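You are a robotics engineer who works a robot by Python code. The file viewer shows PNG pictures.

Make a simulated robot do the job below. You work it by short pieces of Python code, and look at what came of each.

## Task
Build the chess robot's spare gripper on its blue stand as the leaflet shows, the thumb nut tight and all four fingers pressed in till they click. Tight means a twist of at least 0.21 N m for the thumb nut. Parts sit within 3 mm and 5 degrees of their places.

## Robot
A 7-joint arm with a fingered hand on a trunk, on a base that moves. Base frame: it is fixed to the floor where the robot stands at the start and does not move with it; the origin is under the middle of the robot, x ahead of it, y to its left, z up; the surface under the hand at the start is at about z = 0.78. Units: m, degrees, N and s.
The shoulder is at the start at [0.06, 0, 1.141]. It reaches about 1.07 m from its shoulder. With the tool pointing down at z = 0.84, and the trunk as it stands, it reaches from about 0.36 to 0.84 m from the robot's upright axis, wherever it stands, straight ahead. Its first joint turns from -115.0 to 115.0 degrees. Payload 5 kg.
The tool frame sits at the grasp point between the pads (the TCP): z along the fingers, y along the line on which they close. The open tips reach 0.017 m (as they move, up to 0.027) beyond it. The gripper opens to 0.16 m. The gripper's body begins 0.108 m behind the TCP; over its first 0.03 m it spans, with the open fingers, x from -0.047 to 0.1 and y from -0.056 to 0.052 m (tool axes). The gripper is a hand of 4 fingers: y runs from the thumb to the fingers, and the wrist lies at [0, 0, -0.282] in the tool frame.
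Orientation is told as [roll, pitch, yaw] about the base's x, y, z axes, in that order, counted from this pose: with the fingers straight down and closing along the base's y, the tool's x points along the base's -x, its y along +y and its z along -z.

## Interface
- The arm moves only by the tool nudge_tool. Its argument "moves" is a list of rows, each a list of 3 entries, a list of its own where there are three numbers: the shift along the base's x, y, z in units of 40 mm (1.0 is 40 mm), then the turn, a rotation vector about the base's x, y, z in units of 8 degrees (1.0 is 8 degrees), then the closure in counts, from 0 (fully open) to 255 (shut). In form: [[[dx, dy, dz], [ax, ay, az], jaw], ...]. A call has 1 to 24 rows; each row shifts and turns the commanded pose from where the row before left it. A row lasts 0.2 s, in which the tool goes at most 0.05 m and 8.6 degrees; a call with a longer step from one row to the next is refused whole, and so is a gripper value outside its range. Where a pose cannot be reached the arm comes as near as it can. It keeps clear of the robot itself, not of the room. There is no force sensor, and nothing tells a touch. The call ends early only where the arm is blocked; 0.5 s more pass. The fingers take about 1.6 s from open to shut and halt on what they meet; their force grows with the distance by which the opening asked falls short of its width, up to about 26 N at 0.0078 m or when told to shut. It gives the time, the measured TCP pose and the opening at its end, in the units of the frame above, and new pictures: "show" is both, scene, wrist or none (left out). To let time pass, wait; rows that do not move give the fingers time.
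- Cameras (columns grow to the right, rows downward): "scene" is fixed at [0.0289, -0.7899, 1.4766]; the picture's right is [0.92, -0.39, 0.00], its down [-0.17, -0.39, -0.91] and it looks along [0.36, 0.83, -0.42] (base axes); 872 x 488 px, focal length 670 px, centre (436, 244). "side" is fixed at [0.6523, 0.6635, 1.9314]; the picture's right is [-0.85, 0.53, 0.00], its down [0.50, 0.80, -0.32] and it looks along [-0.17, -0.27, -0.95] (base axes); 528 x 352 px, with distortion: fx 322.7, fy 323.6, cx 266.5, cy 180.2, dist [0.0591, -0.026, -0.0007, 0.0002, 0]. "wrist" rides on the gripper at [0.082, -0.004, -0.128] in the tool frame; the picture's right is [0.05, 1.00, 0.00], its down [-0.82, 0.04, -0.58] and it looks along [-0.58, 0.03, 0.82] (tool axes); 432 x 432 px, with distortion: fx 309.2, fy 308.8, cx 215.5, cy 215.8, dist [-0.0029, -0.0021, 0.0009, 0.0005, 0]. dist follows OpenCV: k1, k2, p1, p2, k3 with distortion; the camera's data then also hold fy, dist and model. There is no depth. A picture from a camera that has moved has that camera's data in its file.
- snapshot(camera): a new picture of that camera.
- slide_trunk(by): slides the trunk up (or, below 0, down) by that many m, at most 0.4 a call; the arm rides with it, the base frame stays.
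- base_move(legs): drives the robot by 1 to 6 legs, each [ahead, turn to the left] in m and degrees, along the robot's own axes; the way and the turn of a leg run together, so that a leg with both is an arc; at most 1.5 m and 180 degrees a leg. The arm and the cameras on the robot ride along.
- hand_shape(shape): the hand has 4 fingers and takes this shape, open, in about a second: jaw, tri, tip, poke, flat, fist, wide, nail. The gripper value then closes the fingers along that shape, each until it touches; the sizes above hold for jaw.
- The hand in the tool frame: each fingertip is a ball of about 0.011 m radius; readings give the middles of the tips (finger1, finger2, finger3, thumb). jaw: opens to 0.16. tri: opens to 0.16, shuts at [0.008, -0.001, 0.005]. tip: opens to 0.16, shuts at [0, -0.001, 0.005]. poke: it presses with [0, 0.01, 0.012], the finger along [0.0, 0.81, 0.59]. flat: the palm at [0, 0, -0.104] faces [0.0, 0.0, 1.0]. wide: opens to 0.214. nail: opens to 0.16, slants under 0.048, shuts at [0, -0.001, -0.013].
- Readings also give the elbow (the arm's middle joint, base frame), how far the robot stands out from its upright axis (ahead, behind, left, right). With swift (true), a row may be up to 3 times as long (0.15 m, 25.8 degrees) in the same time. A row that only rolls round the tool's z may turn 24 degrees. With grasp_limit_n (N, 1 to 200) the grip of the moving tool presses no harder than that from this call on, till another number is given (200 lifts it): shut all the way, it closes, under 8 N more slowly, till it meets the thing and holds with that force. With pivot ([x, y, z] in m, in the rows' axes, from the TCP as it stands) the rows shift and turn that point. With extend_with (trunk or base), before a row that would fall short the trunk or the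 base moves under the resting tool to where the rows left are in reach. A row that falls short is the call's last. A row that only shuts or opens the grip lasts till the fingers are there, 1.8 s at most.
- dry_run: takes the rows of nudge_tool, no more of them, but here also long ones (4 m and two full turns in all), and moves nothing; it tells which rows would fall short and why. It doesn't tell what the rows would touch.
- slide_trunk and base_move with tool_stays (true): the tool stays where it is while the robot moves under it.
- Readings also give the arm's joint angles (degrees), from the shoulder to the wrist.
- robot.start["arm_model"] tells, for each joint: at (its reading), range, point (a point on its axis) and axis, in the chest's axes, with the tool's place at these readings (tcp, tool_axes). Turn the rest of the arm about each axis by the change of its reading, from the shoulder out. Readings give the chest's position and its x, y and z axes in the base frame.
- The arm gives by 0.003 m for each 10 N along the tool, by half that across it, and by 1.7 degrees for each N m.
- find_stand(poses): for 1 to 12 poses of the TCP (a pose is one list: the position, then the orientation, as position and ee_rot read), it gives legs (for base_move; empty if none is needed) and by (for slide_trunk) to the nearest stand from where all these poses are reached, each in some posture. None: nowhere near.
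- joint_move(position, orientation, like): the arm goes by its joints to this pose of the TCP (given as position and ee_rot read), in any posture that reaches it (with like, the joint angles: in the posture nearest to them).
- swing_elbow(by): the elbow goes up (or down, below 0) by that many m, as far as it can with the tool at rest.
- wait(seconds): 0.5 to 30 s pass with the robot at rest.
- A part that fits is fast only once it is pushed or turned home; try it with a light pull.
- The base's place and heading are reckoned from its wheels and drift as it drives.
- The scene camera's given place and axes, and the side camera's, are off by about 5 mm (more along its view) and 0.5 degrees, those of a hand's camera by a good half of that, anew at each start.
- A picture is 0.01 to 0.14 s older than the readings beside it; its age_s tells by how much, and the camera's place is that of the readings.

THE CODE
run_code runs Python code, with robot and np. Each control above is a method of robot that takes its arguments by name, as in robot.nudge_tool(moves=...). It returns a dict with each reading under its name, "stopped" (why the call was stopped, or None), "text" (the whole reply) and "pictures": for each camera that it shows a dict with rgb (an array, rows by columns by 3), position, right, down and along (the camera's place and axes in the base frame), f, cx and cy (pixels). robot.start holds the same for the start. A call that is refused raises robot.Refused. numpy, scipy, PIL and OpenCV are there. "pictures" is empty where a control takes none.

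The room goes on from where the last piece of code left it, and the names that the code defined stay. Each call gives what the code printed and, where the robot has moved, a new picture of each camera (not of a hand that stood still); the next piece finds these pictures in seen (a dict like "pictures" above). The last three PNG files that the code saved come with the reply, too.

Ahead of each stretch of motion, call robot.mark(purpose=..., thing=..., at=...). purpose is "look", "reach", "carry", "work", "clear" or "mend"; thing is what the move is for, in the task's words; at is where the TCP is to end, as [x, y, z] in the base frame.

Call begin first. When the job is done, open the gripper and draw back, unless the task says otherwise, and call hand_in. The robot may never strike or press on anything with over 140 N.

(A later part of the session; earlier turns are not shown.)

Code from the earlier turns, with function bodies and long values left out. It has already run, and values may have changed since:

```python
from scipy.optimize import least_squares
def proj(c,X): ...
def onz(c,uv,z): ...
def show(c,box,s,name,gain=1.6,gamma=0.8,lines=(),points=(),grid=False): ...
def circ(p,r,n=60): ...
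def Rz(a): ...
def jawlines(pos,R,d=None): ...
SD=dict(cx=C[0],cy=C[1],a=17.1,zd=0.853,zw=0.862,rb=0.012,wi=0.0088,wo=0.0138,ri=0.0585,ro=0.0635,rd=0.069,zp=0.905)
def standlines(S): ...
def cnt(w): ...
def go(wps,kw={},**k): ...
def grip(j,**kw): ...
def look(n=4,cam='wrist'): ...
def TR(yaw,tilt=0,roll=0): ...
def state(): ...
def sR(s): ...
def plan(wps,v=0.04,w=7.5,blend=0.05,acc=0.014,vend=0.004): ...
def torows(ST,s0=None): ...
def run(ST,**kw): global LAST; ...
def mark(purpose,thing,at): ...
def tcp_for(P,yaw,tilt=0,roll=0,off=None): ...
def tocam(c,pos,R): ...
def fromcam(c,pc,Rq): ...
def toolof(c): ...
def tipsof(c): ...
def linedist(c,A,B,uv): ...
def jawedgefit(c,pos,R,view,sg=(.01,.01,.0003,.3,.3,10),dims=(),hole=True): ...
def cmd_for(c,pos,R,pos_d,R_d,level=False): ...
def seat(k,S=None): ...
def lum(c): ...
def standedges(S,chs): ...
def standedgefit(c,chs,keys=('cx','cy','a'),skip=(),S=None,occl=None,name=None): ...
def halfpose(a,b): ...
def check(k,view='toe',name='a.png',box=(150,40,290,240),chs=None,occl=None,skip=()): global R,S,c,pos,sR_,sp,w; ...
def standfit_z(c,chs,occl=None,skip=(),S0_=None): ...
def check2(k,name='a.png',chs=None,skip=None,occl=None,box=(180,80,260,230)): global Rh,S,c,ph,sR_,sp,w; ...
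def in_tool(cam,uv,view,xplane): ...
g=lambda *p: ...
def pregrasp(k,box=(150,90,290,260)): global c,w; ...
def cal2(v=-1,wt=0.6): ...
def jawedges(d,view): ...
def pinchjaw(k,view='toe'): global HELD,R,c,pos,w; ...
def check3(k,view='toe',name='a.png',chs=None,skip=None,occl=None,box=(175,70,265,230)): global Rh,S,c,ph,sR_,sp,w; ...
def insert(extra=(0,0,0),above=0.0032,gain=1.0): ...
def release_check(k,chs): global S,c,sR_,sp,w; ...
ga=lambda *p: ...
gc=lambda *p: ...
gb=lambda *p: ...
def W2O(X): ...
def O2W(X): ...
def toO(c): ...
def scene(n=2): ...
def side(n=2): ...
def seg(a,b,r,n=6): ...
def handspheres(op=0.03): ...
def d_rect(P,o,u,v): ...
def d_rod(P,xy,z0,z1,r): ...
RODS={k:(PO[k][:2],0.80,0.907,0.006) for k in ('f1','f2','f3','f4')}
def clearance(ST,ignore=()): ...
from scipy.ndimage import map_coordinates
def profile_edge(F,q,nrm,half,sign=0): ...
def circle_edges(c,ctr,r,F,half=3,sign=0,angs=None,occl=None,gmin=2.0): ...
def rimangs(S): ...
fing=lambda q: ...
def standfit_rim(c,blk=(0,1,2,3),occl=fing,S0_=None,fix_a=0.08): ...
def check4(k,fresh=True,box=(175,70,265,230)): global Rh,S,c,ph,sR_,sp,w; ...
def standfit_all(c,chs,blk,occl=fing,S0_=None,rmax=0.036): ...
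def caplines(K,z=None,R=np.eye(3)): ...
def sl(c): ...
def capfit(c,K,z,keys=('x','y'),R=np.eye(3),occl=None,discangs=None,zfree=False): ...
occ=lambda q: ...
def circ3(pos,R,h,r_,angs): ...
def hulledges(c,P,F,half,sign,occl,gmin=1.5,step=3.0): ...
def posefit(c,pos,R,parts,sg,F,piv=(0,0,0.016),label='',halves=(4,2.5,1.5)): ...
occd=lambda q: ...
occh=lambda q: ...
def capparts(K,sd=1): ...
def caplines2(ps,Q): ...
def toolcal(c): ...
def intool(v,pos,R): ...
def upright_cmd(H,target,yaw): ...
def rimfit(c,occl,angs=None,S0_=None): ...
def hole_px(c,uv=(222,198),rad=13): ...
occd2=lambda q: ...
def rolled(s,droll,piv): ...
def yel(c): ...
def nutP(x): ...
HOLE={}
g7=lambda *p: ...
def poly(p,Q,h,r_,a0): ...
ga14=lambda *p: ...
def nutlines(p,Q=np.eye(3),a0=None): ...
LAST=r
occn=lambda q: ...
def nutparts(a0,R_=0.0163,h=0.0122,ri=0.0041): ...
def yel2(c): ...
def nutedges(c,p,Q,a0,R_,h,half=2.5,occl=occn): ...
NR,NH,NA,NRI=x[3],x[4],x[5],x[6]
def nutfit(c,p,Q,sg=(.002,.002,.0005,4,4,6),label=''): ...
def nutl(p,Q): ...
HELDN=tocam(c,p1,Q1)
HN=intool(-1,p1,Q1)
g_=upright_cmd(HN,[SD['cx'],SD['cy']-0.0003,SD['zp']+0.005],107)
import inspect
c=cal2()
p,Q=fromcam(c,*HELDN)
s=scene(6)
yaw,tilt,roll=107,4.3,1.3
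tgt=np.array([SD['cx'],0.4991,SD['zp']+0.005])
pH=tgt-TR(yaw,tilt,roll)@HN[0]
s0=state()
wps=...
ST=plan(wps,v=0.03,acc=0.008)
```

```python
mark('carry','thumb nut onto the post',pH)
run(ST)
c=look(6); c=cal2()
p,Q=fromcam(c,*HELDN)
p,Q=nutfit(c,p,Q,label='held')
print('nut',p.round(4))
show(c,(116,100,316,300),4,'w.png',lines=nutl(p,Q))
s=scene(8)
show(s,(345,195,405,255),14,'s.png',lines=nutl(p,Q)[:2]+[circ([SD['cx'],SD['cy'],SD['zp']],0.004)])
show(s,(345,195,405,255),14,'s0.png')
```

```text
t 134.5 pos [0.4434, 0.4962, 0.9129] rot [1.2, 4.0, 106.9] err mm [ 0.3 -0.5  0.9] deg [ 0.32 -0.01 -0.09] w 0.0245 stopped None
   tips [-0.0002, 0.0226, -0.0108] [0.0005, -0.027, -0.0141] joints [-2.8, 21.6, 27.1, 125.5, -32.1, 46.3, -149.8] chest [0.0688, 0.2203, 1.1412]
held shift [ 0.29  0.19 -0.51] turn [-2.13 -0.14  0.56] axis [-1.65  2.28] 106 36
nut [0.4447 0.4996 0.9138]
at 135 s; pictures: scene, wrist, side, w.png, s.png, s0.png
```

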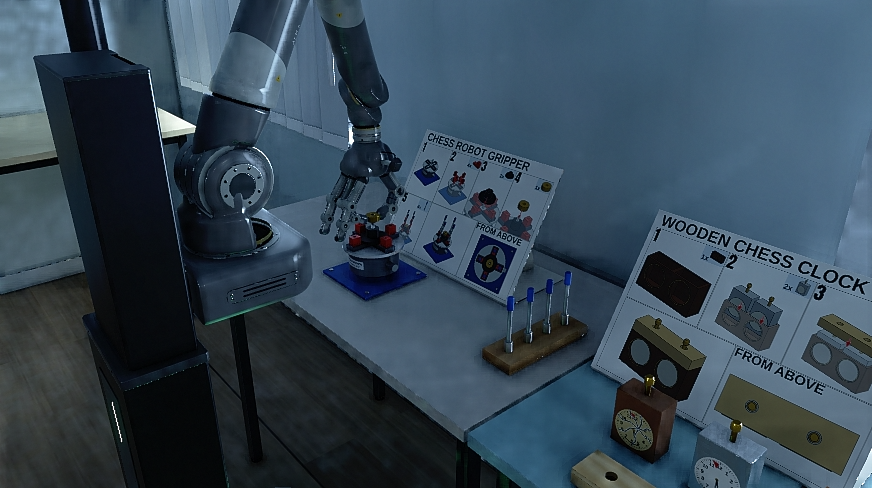

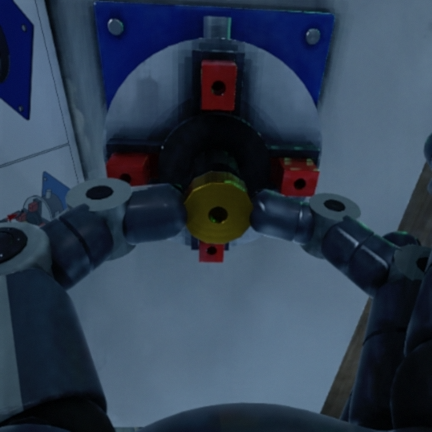

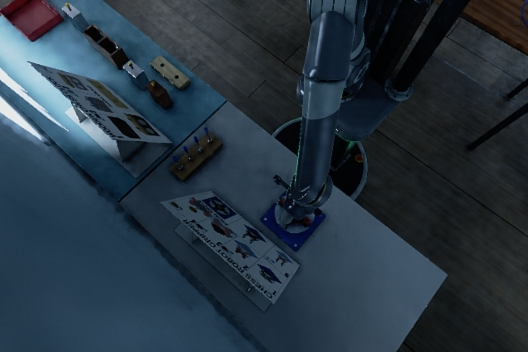

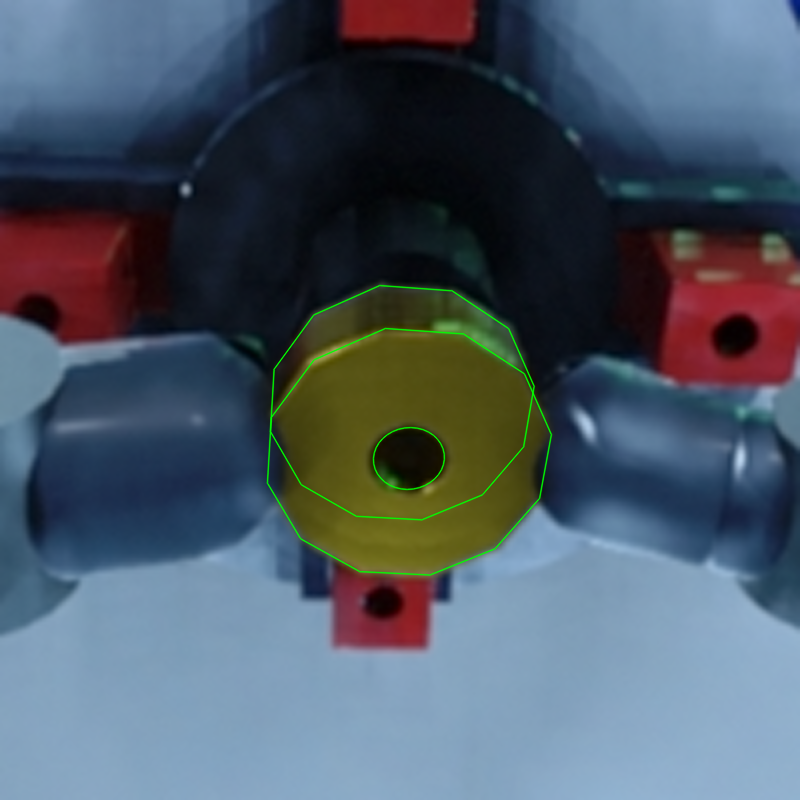

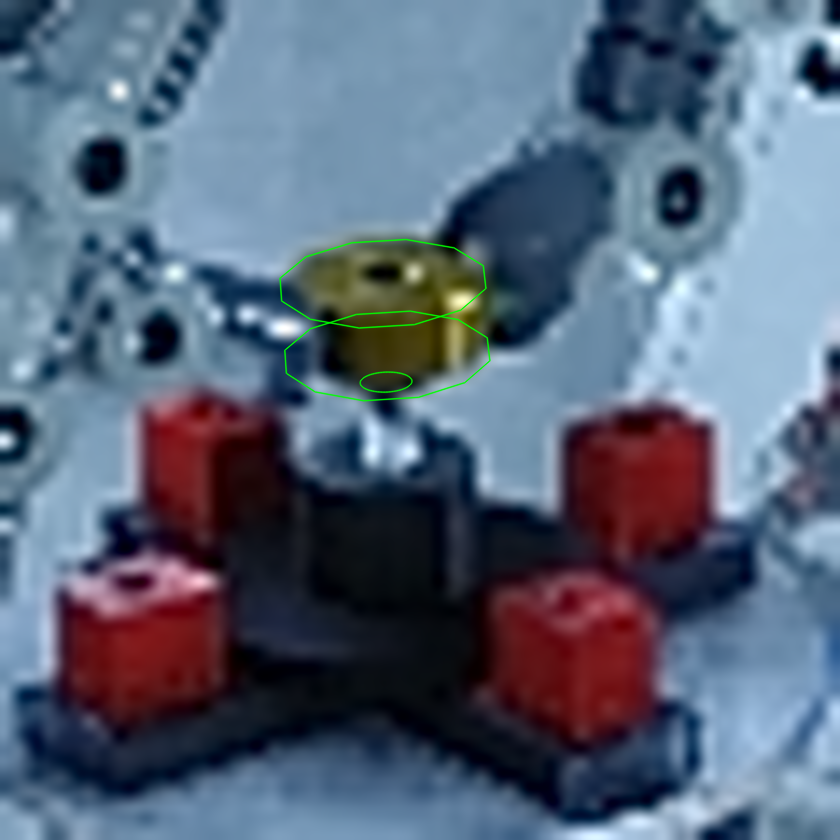

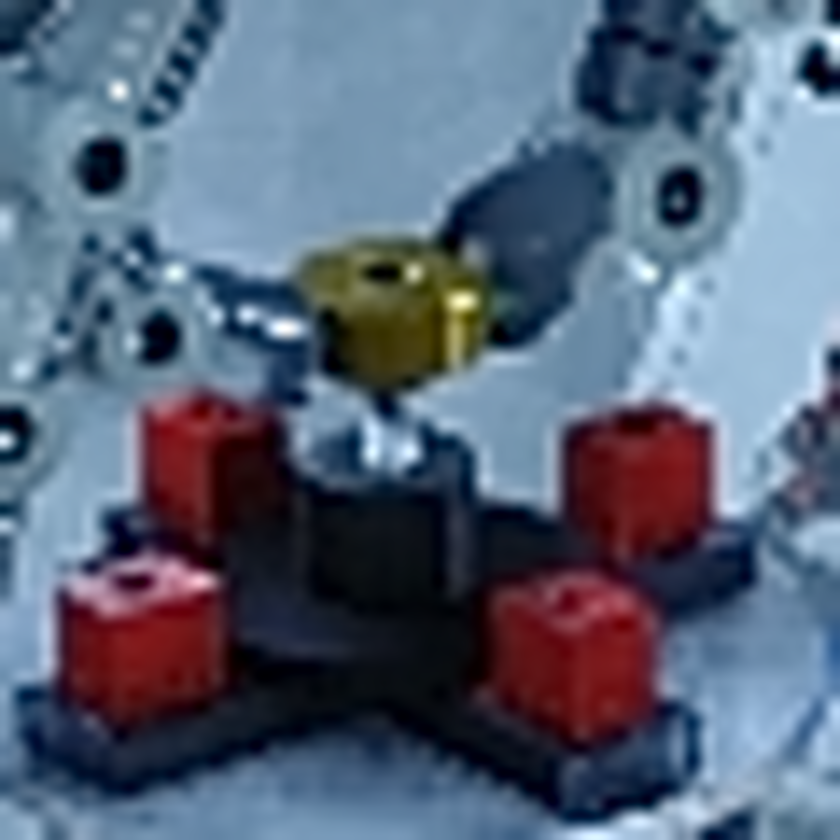

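```python
c=cal2()
S1=rimfit(c,lambda q:q[1]>150)
print('stand',S1['cx'],S1['cy'],S1['zd'],'nut',p, 'diff',(p[:2]-[S1['cx'],S1['cy']])*1000)
show(c,(90,0,340,280),4,'w.png',lines=standlines(S1)+nutl(p,Q))
show(c,(170,160,270,260),9,'w2.png',gain=2.2)
print(NA,NR,NH,NRI)
```

```text
rim [0.4452 0.5004 0.8606] 80 [0.11 0.2 ] +- [0.04 0.04 0.22]
stand 0.4452285088137644 0.5004285529699263 0.8605926768254835 nut [0.4447 0.4996 0.9138] diff [-0.5098 -0.8494]
-68.0892251983397 0.016239930412414953 0.012333463512824328 0.004011095430178914
at 135 s; pictures: w.png, w2.png
```

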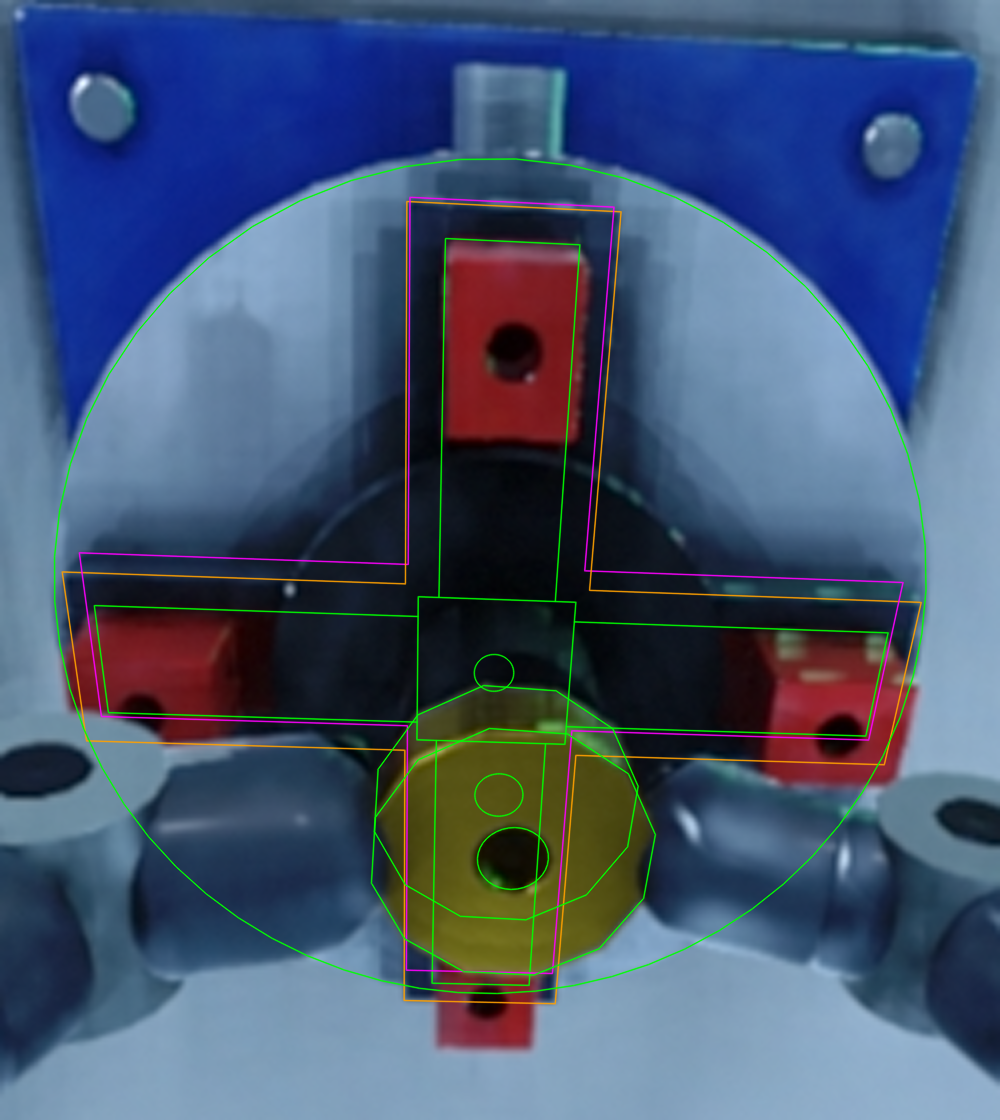

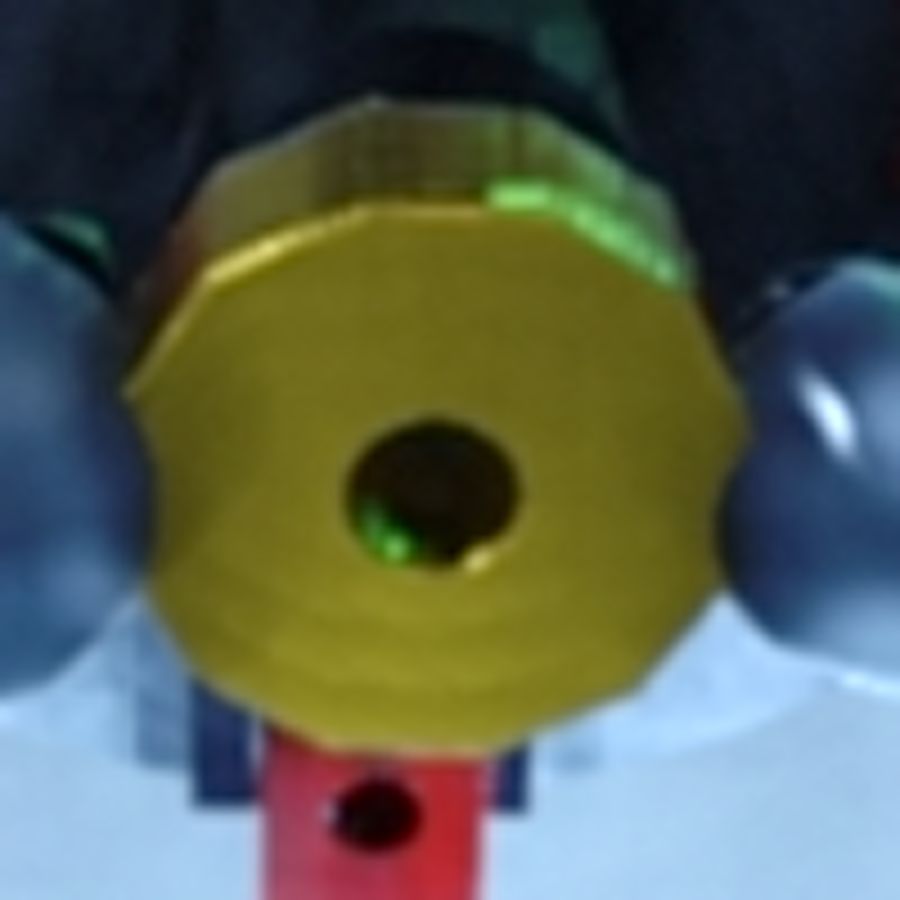

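```python
s=scene(24); sd=side(12)
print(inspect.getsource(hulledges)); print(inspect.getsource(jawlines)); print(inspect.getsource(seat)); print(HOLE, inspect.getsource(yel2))
L=[]
for k in range(4):
    o,R=seat(k,S1); L+=jawlines(o,R)
cc=np.array([S1['cx'],S1['cy'],0])
L+=[circ(cc+[0,0,S1['zp']],0.003),circ(cc+[0,0,0.895],0.014),circ(cc+[0,0,0.875],0.014)]
show(s,(345,200,405,255),16,'s.png',lines=L+nutl(p,Q))
uv=proj(sd,p)[0]; print(uv)
show(sd,(uv[0]-30,uv[1]-30,uv[0]+30,uv[1]+30),14,'sd.png',lines=nutl(p,Q))
```

```text
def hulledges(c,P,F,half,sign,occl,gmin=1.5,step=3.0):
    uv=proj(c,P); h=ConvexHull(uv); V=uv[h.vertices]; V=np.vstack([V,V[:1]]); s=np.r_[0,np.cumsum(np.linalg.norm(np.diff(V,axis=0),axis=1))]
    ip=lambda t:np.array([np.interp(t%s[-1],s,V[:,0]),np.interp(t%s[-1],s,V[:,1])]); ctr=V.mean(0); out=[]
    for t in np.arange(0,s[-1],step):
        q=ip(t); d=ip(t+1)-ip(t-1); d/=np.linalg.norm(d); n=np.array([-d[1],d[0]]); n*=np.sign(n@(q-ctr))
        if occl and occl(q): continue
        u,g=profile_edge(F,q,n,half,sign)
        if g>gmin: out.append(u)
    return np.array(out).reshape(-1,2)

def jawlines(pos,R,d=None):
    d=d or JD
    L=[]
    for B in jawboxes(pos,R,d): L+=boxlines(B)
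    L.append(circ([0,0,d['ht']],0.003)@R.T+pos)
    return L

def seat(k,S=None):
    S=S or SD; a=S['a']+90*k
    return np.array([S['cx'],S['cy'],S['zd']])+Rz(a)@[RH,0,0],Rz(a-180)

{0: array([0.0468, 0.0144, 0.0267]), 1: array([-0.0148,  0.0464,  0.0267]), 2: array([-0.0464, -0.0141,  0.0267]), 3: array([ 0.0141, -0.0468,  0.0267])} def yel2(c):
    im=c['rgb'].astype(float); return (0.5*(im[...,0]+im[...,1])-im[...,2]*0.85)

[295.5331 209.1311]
at 135 s; pictures: s.png, sd.png
```

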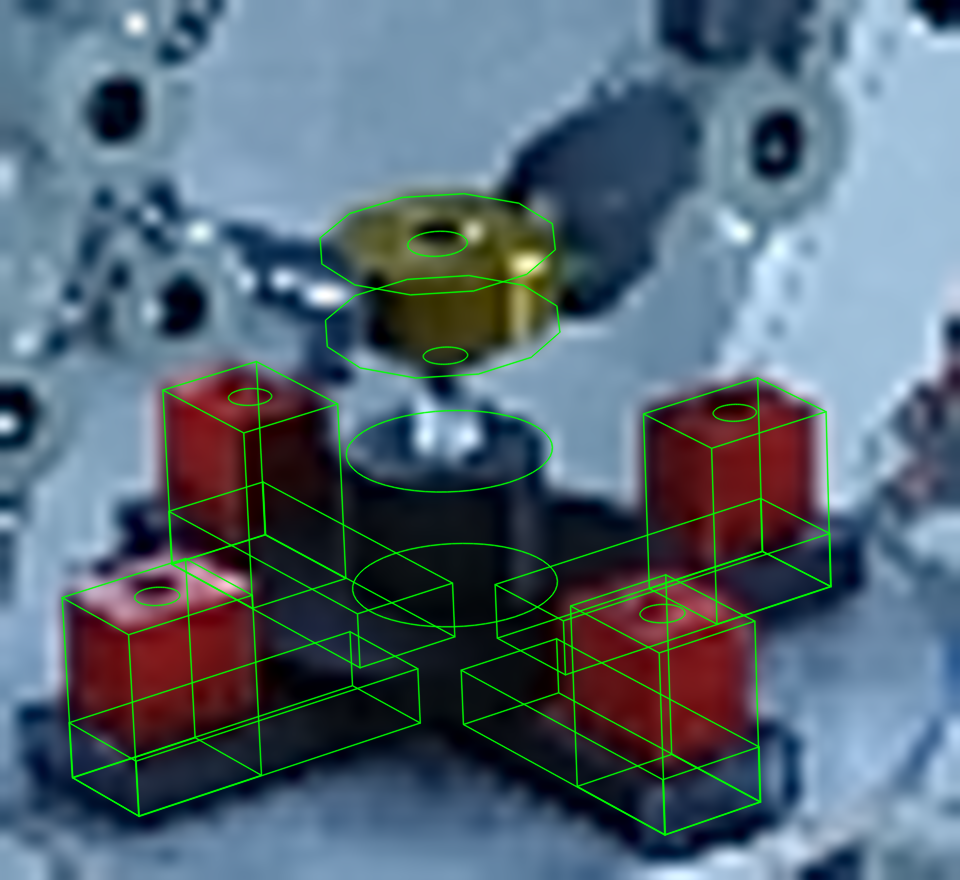

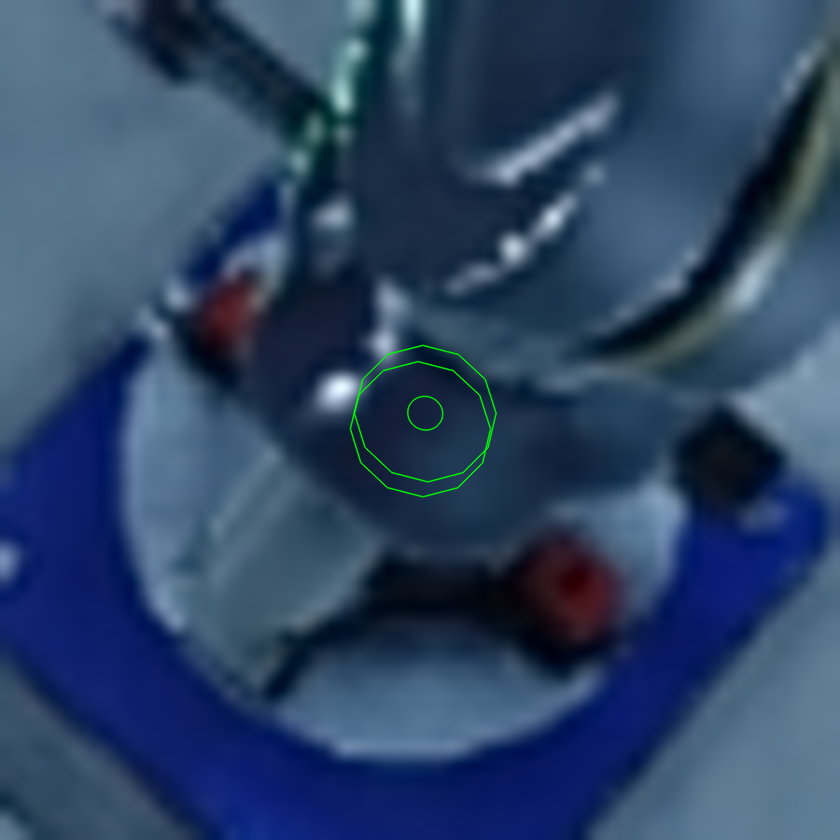

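```python
HELDN2=tocam(c,p,Q)
s0=state()
pe=s0[:3]+[0.0003,0.0017,-0.009]
mark('carry','thumb nut onto the post',pe)
go([dict(dp=[0.0003,0.0018,-0.002],blend=0.001),dict(p=pe)],v=0.002,vend=0.0015,acc=0.002)
def nutcheck(name='w.png',occ=lambda q:q[1]>150):
    global c,p,Q,S1,s
    look(6); c=cal2()
    p0,Q0=fromcam(c,*HELDN2)
    p,Q=nutfit(c,p0,Q0,label='held')
    S1=rimfit(c,occ)
    print('nut',p.round(4),'off mm',((p-[S1['cx'],S1['cy'],S1['zp']])*1000).round(2))
    show(c,(150,130,290,270),6,name,lines=nutl(p0,Q0))
    s=scene(12)
    show(s,(345,200,405,255),14,'s0.png')
nutcheck()
```

```text
5 rows
t 135.9 pos [0.4444, 0.4987, 0.9041] rot [1.2, 4.0, 106.9] err mm [1.  0.3 1.1] deg [ 0.32 -0.01 -0.09] w 0.0245 stopped None
   tips [-0.0002, 0.0226, -0.0108] [0.0005, -0.027, -0.0141] joints [-5.2, 22.5, 24.7, 125.4, -31.4, 45.0, -149.5] chest [0.0689, 0.2206, 1.1412]
held shift [-0.28  0.01  0.49] turn [ 0.39 -0.18 -0.18] axis [-1.88  1.71] 107 36
rim [0.4444 0.4996 0.8609] 81 [0.08 0.16] +- [0.04 0.04 0.2 ]
nut [0.445  0.5007 0.9062] off mm [ 0.59  1.15 -3.17]
at 136 s; pictures: scene, wrist, side, w.png, s0.png
```

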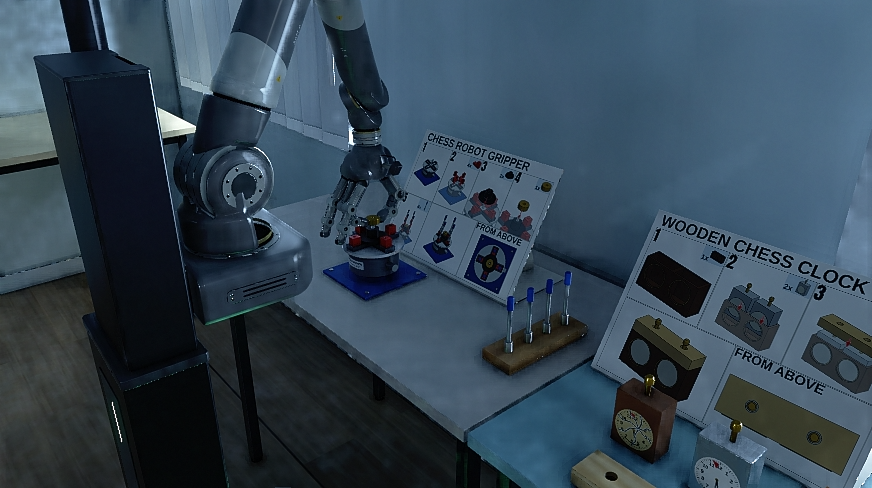

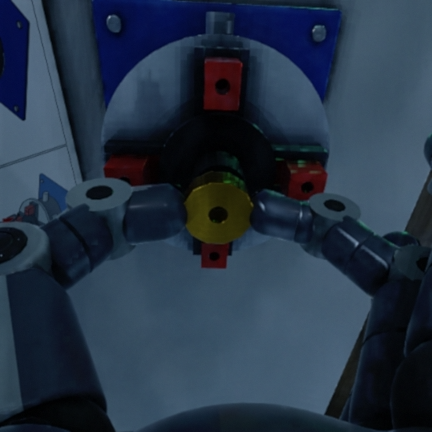

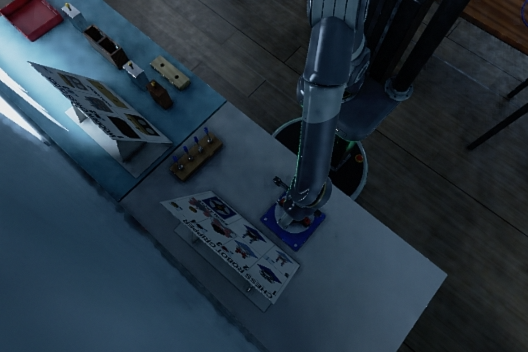

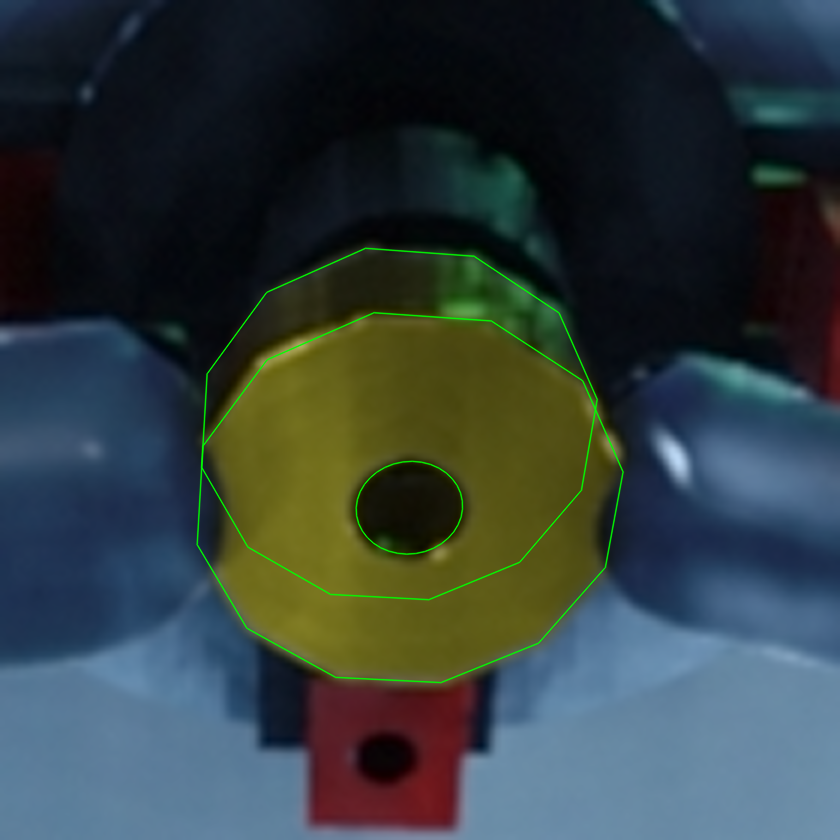

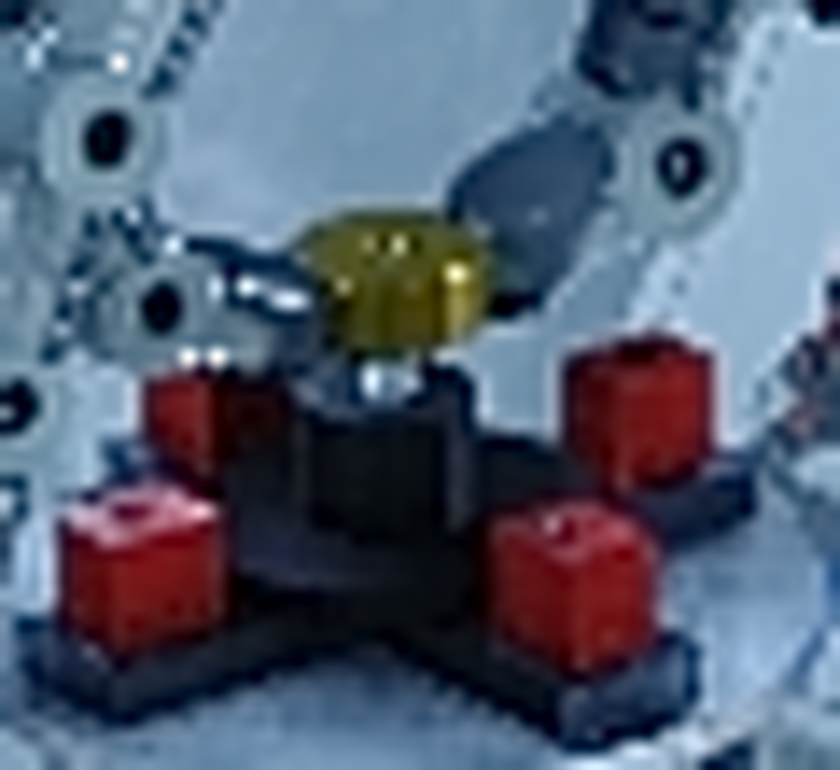

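```python
s0=state(); pe=s0[:3]+[-0.0002,0,-0.004]
mark('carry','thumb nut onto the post',pe)
go([dict(p=pe)],v=0.0015,vend=0.0015,acc=0.002)
nutcheck()
```

```text
3 rows
t 136.6 pos [0.445, 0.4991, 0.9013] rot [1.2, 4.0, 106.9] err mm [1.8 0.7 2.3] deg [ 0.32 -0.01 -0.09] w 0.0249 stopped None
   tips [0.0006, 0.0225, -0.0121] [0.0005, -0.027, -0.0141] joints [-5.4, 22.9, 24.5, 125.4, -31.7, 44.5, -149.0] chest [0.0687, 0.2203, 1.1412]
held shift [0.06 0.03 0.5 ] turn [ 0.07 -0.55  0.64] axis [-2.2   2.16] 107 36
rim [0.4449 0.4999 0.8601] 78 [0.09 0.17] +- [0.04 0.04 0.22]
nut [0.4447 0.5014 0.9024] off mm [-0.21  1.52 -6.14]
at 137 s; pictures: scene, wrist, side, w.png, s0.png
```

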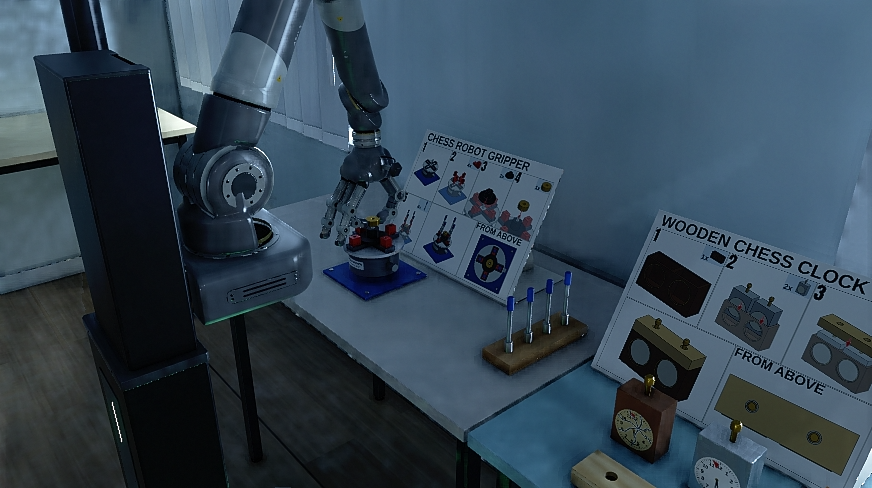

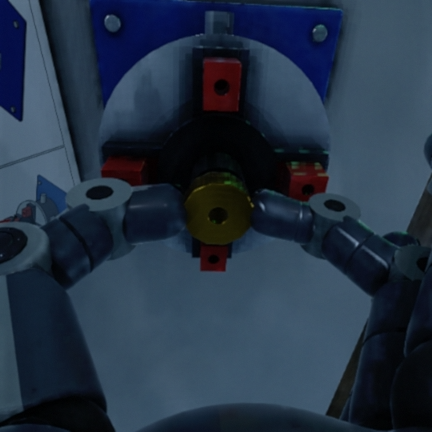

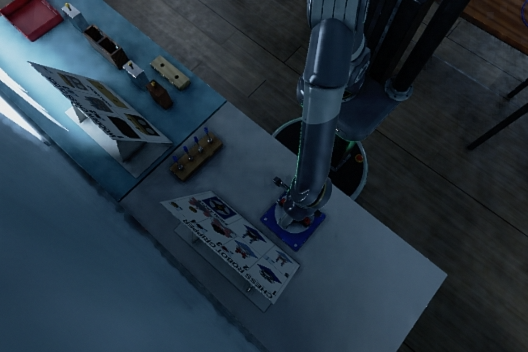

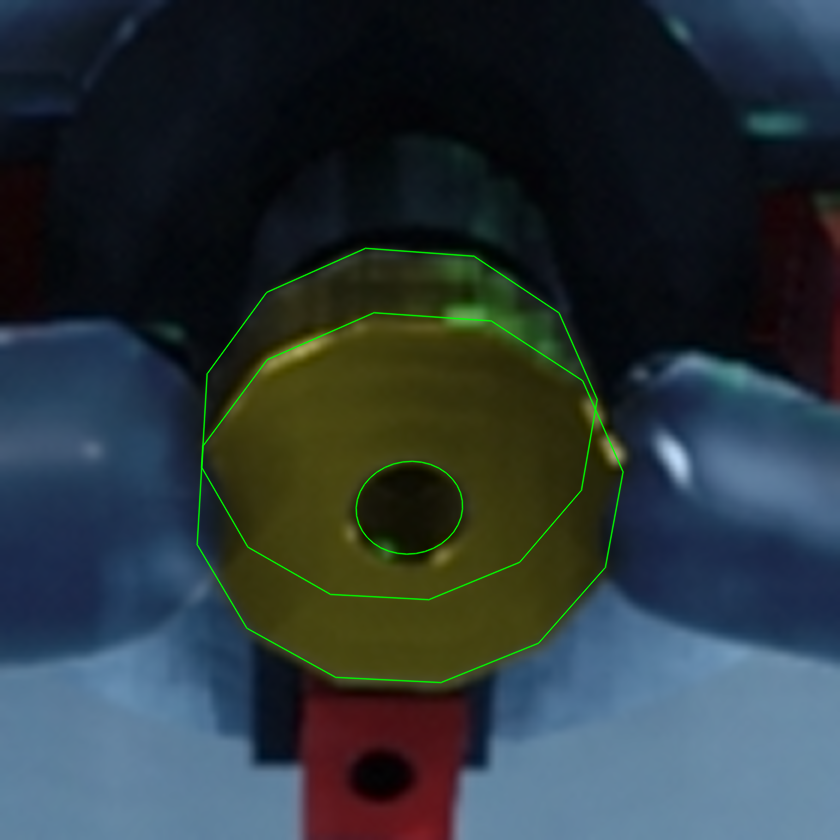

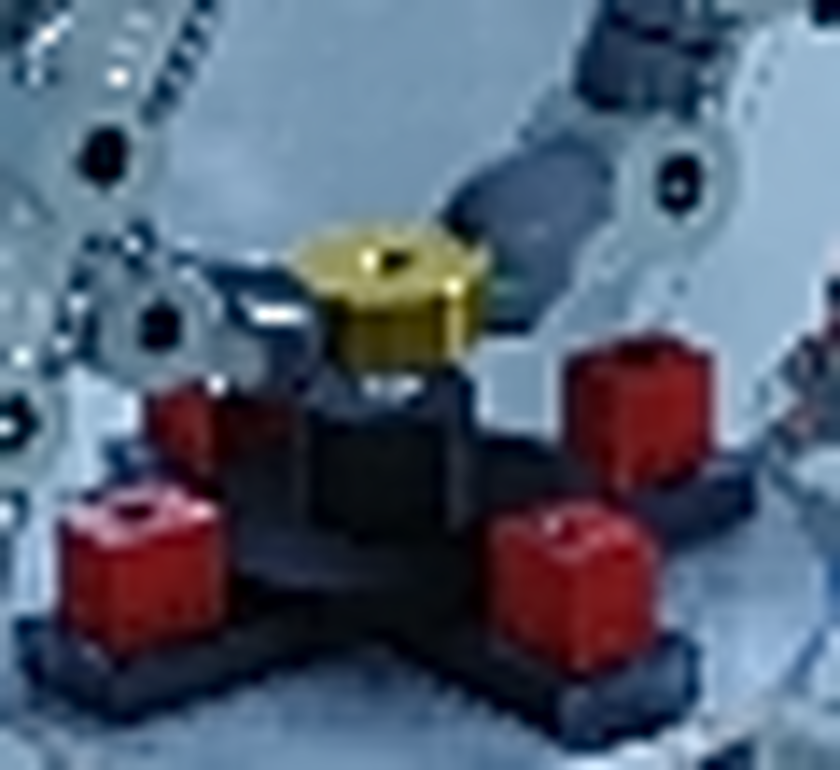

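```python
HNa=np.array([-0.0008,-0.0019,-0.0042])
s0=state(); AX=(s0[:3]+sR(s0)@HNa)[:2]; print('axis in command frame',AX, 'SD',SD['cx'],SD['cy'])
def screw(dyaw,dz,AX,w=8.0,s0=None,ramp=True):
    s0=state() if s0 is None else s0
    n=int(np.ceil(abs(dyaw)/w))+(1 if ramp else 0)
    wt=np.ones(n)
    if ramp and n>2: wt[0]=wt[-1]=0.5
    f=np.cumsum(wt)/wt.sum(); ST=[]
    for t in f:
        s=s0.copy(); s[3]+=dyaw*t
        s[:2]=AX+(Rz(dyaw*t)@np.r_[s0[:2]-AX,0])[:2]; s[2]+=dz*t; ST.append(s)
    return np.array(ST)
STf=screw(-320,-0.002,AX)
clearance(STf,ignore=('post',))
print(robot.dry_run(moves=torows(STf[1::2]))['text'])
ST=screw(-120,-0.0005,AX); print(len(ST))
```

```text
axis in command frame [0.4448 0.5   ] SD 0.4443 0.4994
clearance mm (row, sphere): {'leaflet': (37, 20, 60), 'disc': (19, 40, 36), 'tower0': (8, 23, 35), 'tower1': (9, 11, 35), 'tower2': (10, 0, 35), 'tower3': (8, 34, 35)}
every row is in reach
fingertips at the last pose, as now bent (base frame): [[0.423, 0.395, 0.901], [0.434, 0.48, 0.911], [0.371, 0.425, 0.896], [0.458, 0.522, 0.911]]
16
at 137 s; pictures: scene, wrist, side
```

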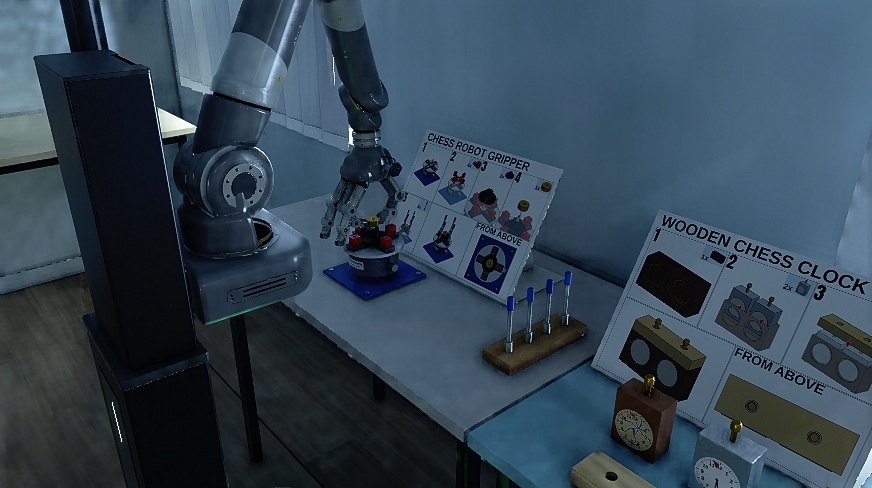

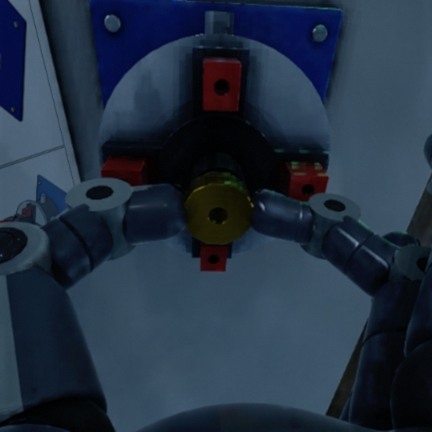

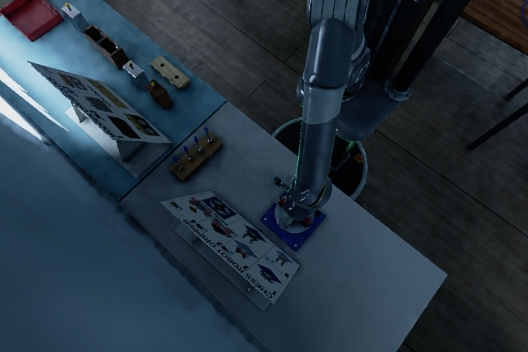

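```python
mark('work','thumb nut, screw it down',ST[-1][:3])
run(ST,grasp_limit_n=10)
nutcheck()
print(LAST['fingertips'])
```

```text
t 140.1 pos [0.4448, 0.5021, 0.8998] rot [1.2, 4.4, -13.2] err mm [ 0.6 -0.1  1.3] deg [-0.07  0.12 -0.19] w 0.0242 stopped None
   tips [0.0005, 0.0213, -0.0116] [-0.0001, -0.0264, -0.0138] joints [-18.2, 20.9, 4.8, 125.9, -6.4, 40.7, -53.4] chest [0.0689, 0.2203, 1.1412]
held shift [ 0.26 -0.43  1.05] turn [2.41 1.38 2.67] axis [-0.08 -0.14] 103 36
rim [0.4455 0.4996 0.8607] 82 [0.08 0.15] +- [0.04 0.04 0.19]
nut [0.4467 0.4994 0.9024] off mm [ 1.18 -0.16 -6.76]
[[0.031, 0.096, 0.004], [0.0005, 0.0213, -0.0116], [-0.0298, 0.0948, 0.0052], [-0.0001, -0.0264, -0.0138]]
at 140 s; pictures: scene, wrist, side, w.png, s0.png
```

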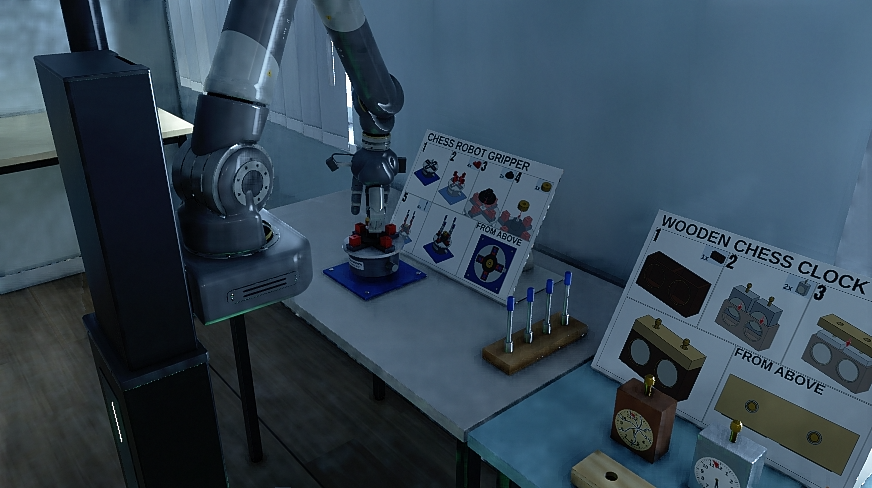

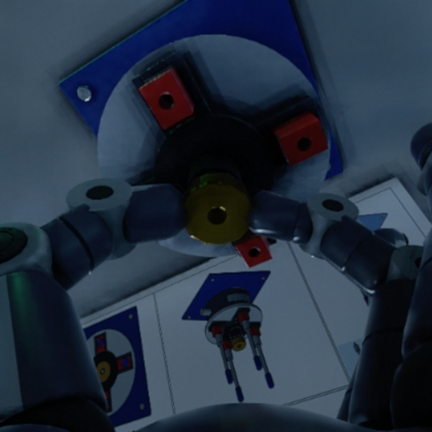

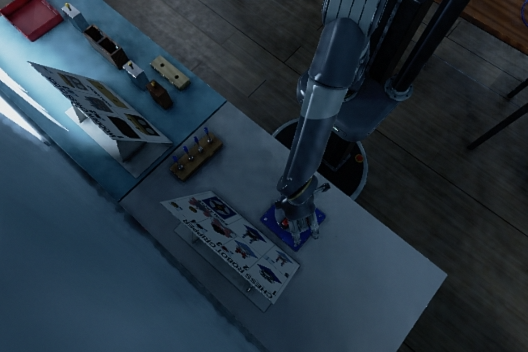

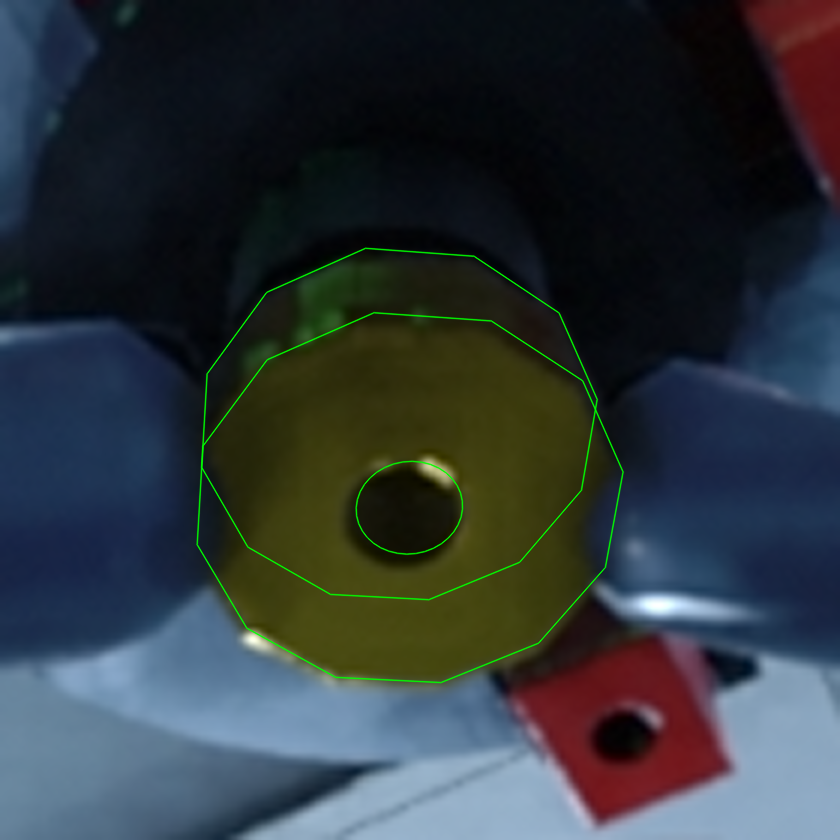

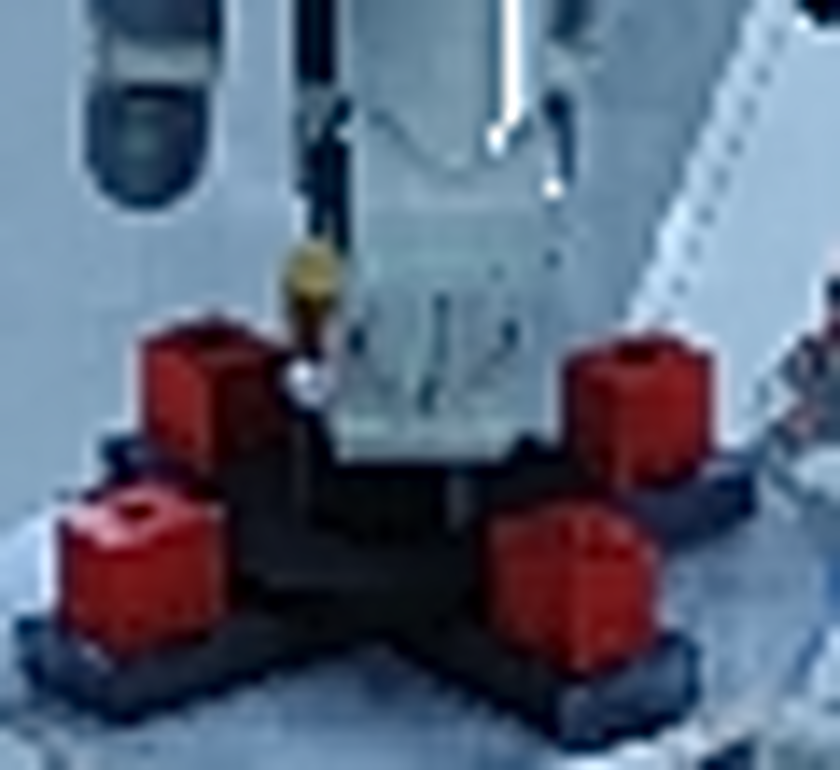

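```python
def nutz(v=-1,occ=lambda q:q[1]>150,hint=None):
    c=cal2(v); S1=rimfit(c,occ)
    F=sl(c); uv0=np.array([217.5,215.5]) if hint is None else np.array(hint,float)
    x=onz(c,uv0[None],0.914)[0] if hint is None else None
    # fit hole circle centre in the picture
    im=c['rgb'].astype(float); Y=im[...,0]+im[...,1]
    for it in range(3):
        E=[]
        for a in np.radians(np.arange(0,360,10)):
            n=np.array([np.cos(a),np.sin(a)]); t=np.arange(3,14,0.1); P=uv0+t[:,None]*n
            prof=map_coordinates(Y,[P[:,1],P[:,0]],order=1)
            lo,hi=np.median(prof[:15]),np.median(prof[-20:])
            if prof.max()>hi*1.25 or hi<lo*1.5: continue
            i=np.argmax(prof>(lo+hi)/2); E.append(P[i])
        E=np.array(E)
        sol=least_squares(lambda x:np.linalg.norm((E-x[:2])*[1,1.15],axis=1)-x[2],np.r_[uv0,8.5],loss='cauchy',f_scale=0.3); uv0=sol.x[:2]
    o=np.array(c['position']); d=onz(c,uv0[None],0.9)[0]-o
    t=((np.array([S1['cx'],S1['cy']])-o[:2])@d[:2])/(d[:2]@d[:2]); P=o+t*d
    lat=np.cross(d[:2]/np.linalg.norm(d[:2]),P[:2]-[S1['cx'],S1['cy']])
    print('yaw',round(c['cmd']['yaw']),'hole px',uv0.round(2),len(E),'top above disc mm',round((P[2]-S1['zd'])*1000,2),'lateral',round(lat*1000,2))
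    return P[2]-S1['zd'],S1
from scipy.ndimage import map_coordinates
for v in (-4,-3,-2,-1): nutz(v)
```

```text
rim [0.4452 0.5004 0.8606] 80 [0.11 0.2 ] +- [0.04 0.04 0.22]
yaw 107 hole px [217.57 214.34] 34 top above disc mm -497.26 lateral 62.27
rim [0.4444 0.4996 0.8609] 81 [0.08 0.16] +- [0.04 0.04 0.2 ]
yaw 107 hole px [217.66 214.36] 34 top above disc mm -569.06 lateral 58.68
rim [0.4449 0.4999 0.8601] 78 [0.09 0.17] +- [0.04 0.04 0.22]
yaw 107 hole px [217.61 215.12] 32 top above disc mm -587.3 lateral 58.29
rim [0.4455 0.4996 0.8607] 82 [0.08 0.15] +- [0.04 0.04 0.19]
yaw -13 hole px [216.53 215.81] 29 top above disc mm -207.81 lateral -31.08
at 140 s; pictures: none, as the robot has not moved
```

```python
def holepx(c,uv0=(217.5,215.5),r0=8.5):
    uv0=np.array(uv0,float); im=c['rgb'].astype(float); Y=im[...,0]+im[...,1]
    for it in range(3):
        E=[]
        for a in np.radians(np.arange(0,360,10)):
            n=np.array([np.cos(a),np.sin(a)]); t=np.arange(0.35*r0,1.65*r0,0.1); P=uv0+t[:,None]*n
            prof=map_coordinates(Y,[P[:,1],P[:,0]],order=1)
            lo,hi=np.median(prof[:15]),np.median(prof[-20:])
            if prof.max()>hi*1.25 or hi<lo*1.5: continue
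            i=np.argmax(prof>(lo+hi)/2); E.append(P[i])
        E=np.array(E)
        sol=least_squares(lambda x:np.linalg.norm((E-x[:2])*[1,1.15],axis=1)-x[2],np.r_[uv0,r0],loss='cauchy',f_scale=0.3); uv0=sol.x[:2]
    return uv0
def axisz(c,S1,uv0):
    o=np.array(c['position']); d=np.reshape(onz(c,np.array(uv0)[None],0.9),-1)-o
    t=((np.array([S1['cx'],S1['cy']])-o[:2])@d[:2])/(d[:2]@d[:2]); P=o+t*d
    e=d[:2]/np.linalg.norm(d[:2]); q=P[:2]-[S1['cx'],S1['cy']]
    return P[2]-S1['zd'], e[0]*q[1]-e[1]*q[0]
def nutz(v=-1,occ=lambda q:q[1]>150,hint=(217.5,215.5)):
    c=cal2(v); S1=rimfit(c,occ); uv0=holepx(c,hint); h,lat=axisz(c,S1,uv0)
    print('yaw',round(c['cmd']['yaw']),'hole px',uv0.round(2),'top above disc mm',round(h*1000,2),'lateral',round(lat*1000,2))
    return h,S1
for v in (-4,-3,-2,-1): nutz(v)
```

```text
rim [0.4452 0.5004 0.8606] 80 [0.11 0.2 ] +- [0.04 0.04 0.22]
yaw 107 hole px [217.6  214.35] top above disc mm 64.16 lateral 1.25
rim [0.4444 0.4996 0.8609] 81 [0.08 0.16] +- [0.04 0.04 0.2 ]
yaw 107 hole px [217.65 214.38] top above disc mm 58.53 lateral -0.64
rim [0.4449 0.4999 0.8601] 78 [0.09 0.17] +- [0.04 0.04 0.22]
yaw 107 hole px [217.6  215.12] top above disc mm 56.64 lateral 0.01
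rim [0.4455 0.4996 0.8607] 82 [0.08 0.15] +- [0.04 0.04 0.19]
yaw -13 hole px [216.53 215.81] top above disc mm 55.8 lateral -0.01
at 140 s; pictures: none, as the robot has not moved
```

```python
ST=screw(-195,-0.0016,AX,w=8.4)
print(len(ST))
if len(ST)>24: ST=screw(-192,-0.0016,AX,w=8.4); print(len(ST))
mark('work','thumb nut, screw it down',ST[-1][:3])
run(ST)
nutcheck(); nutz()
print(LAST['fingertips'])
```

```text
25
24
t 145.1 pos [0.4455, 0.4982, 0.8989] rot [1.1, 4.0, 155.1] err mm [0.5 0.4 2. ] deg [0.31 0.19 0.11] w 0.0245 stopped None
   tips [0.0003, 0.0219, -0.0116] [-0.0001, -0.0264, -0.0138] joints [-71.8, 28.4, -49.8, 128.3, 19.4, 41.5, 119.6] chest [0.0687, 0.2205, 1.1408]
held shift [0.38 0.48 1.32] turn [3.01 1.39 0.9 ] axis [-0.08 -0.77] 105 36
rim [0.4447 0.4998 0.8608] 80 [0.06 0.14] +- [0.04 0.04 0.18]
nut [0.4435 0.4999 0.9013] off mm [-1.25  0.07 -7.92]
rim [0.4447 0.4998 0.8608] 80 [0.06 0.14] +- [0.04 0.04 0.18]
yaw -205 hole px [218.21 217.02] top above disc mm 55.13 lateral 0.07
[[0.031, 0.096, 0.004], [0.0003, 0.0219, -0.0116], [-0.0298, 0.0948, 0.0052], [-0.0001, -0.0264, -0.0138]]
at 145 s; pictures: scene, wrist, side, w.png, s0.png
```

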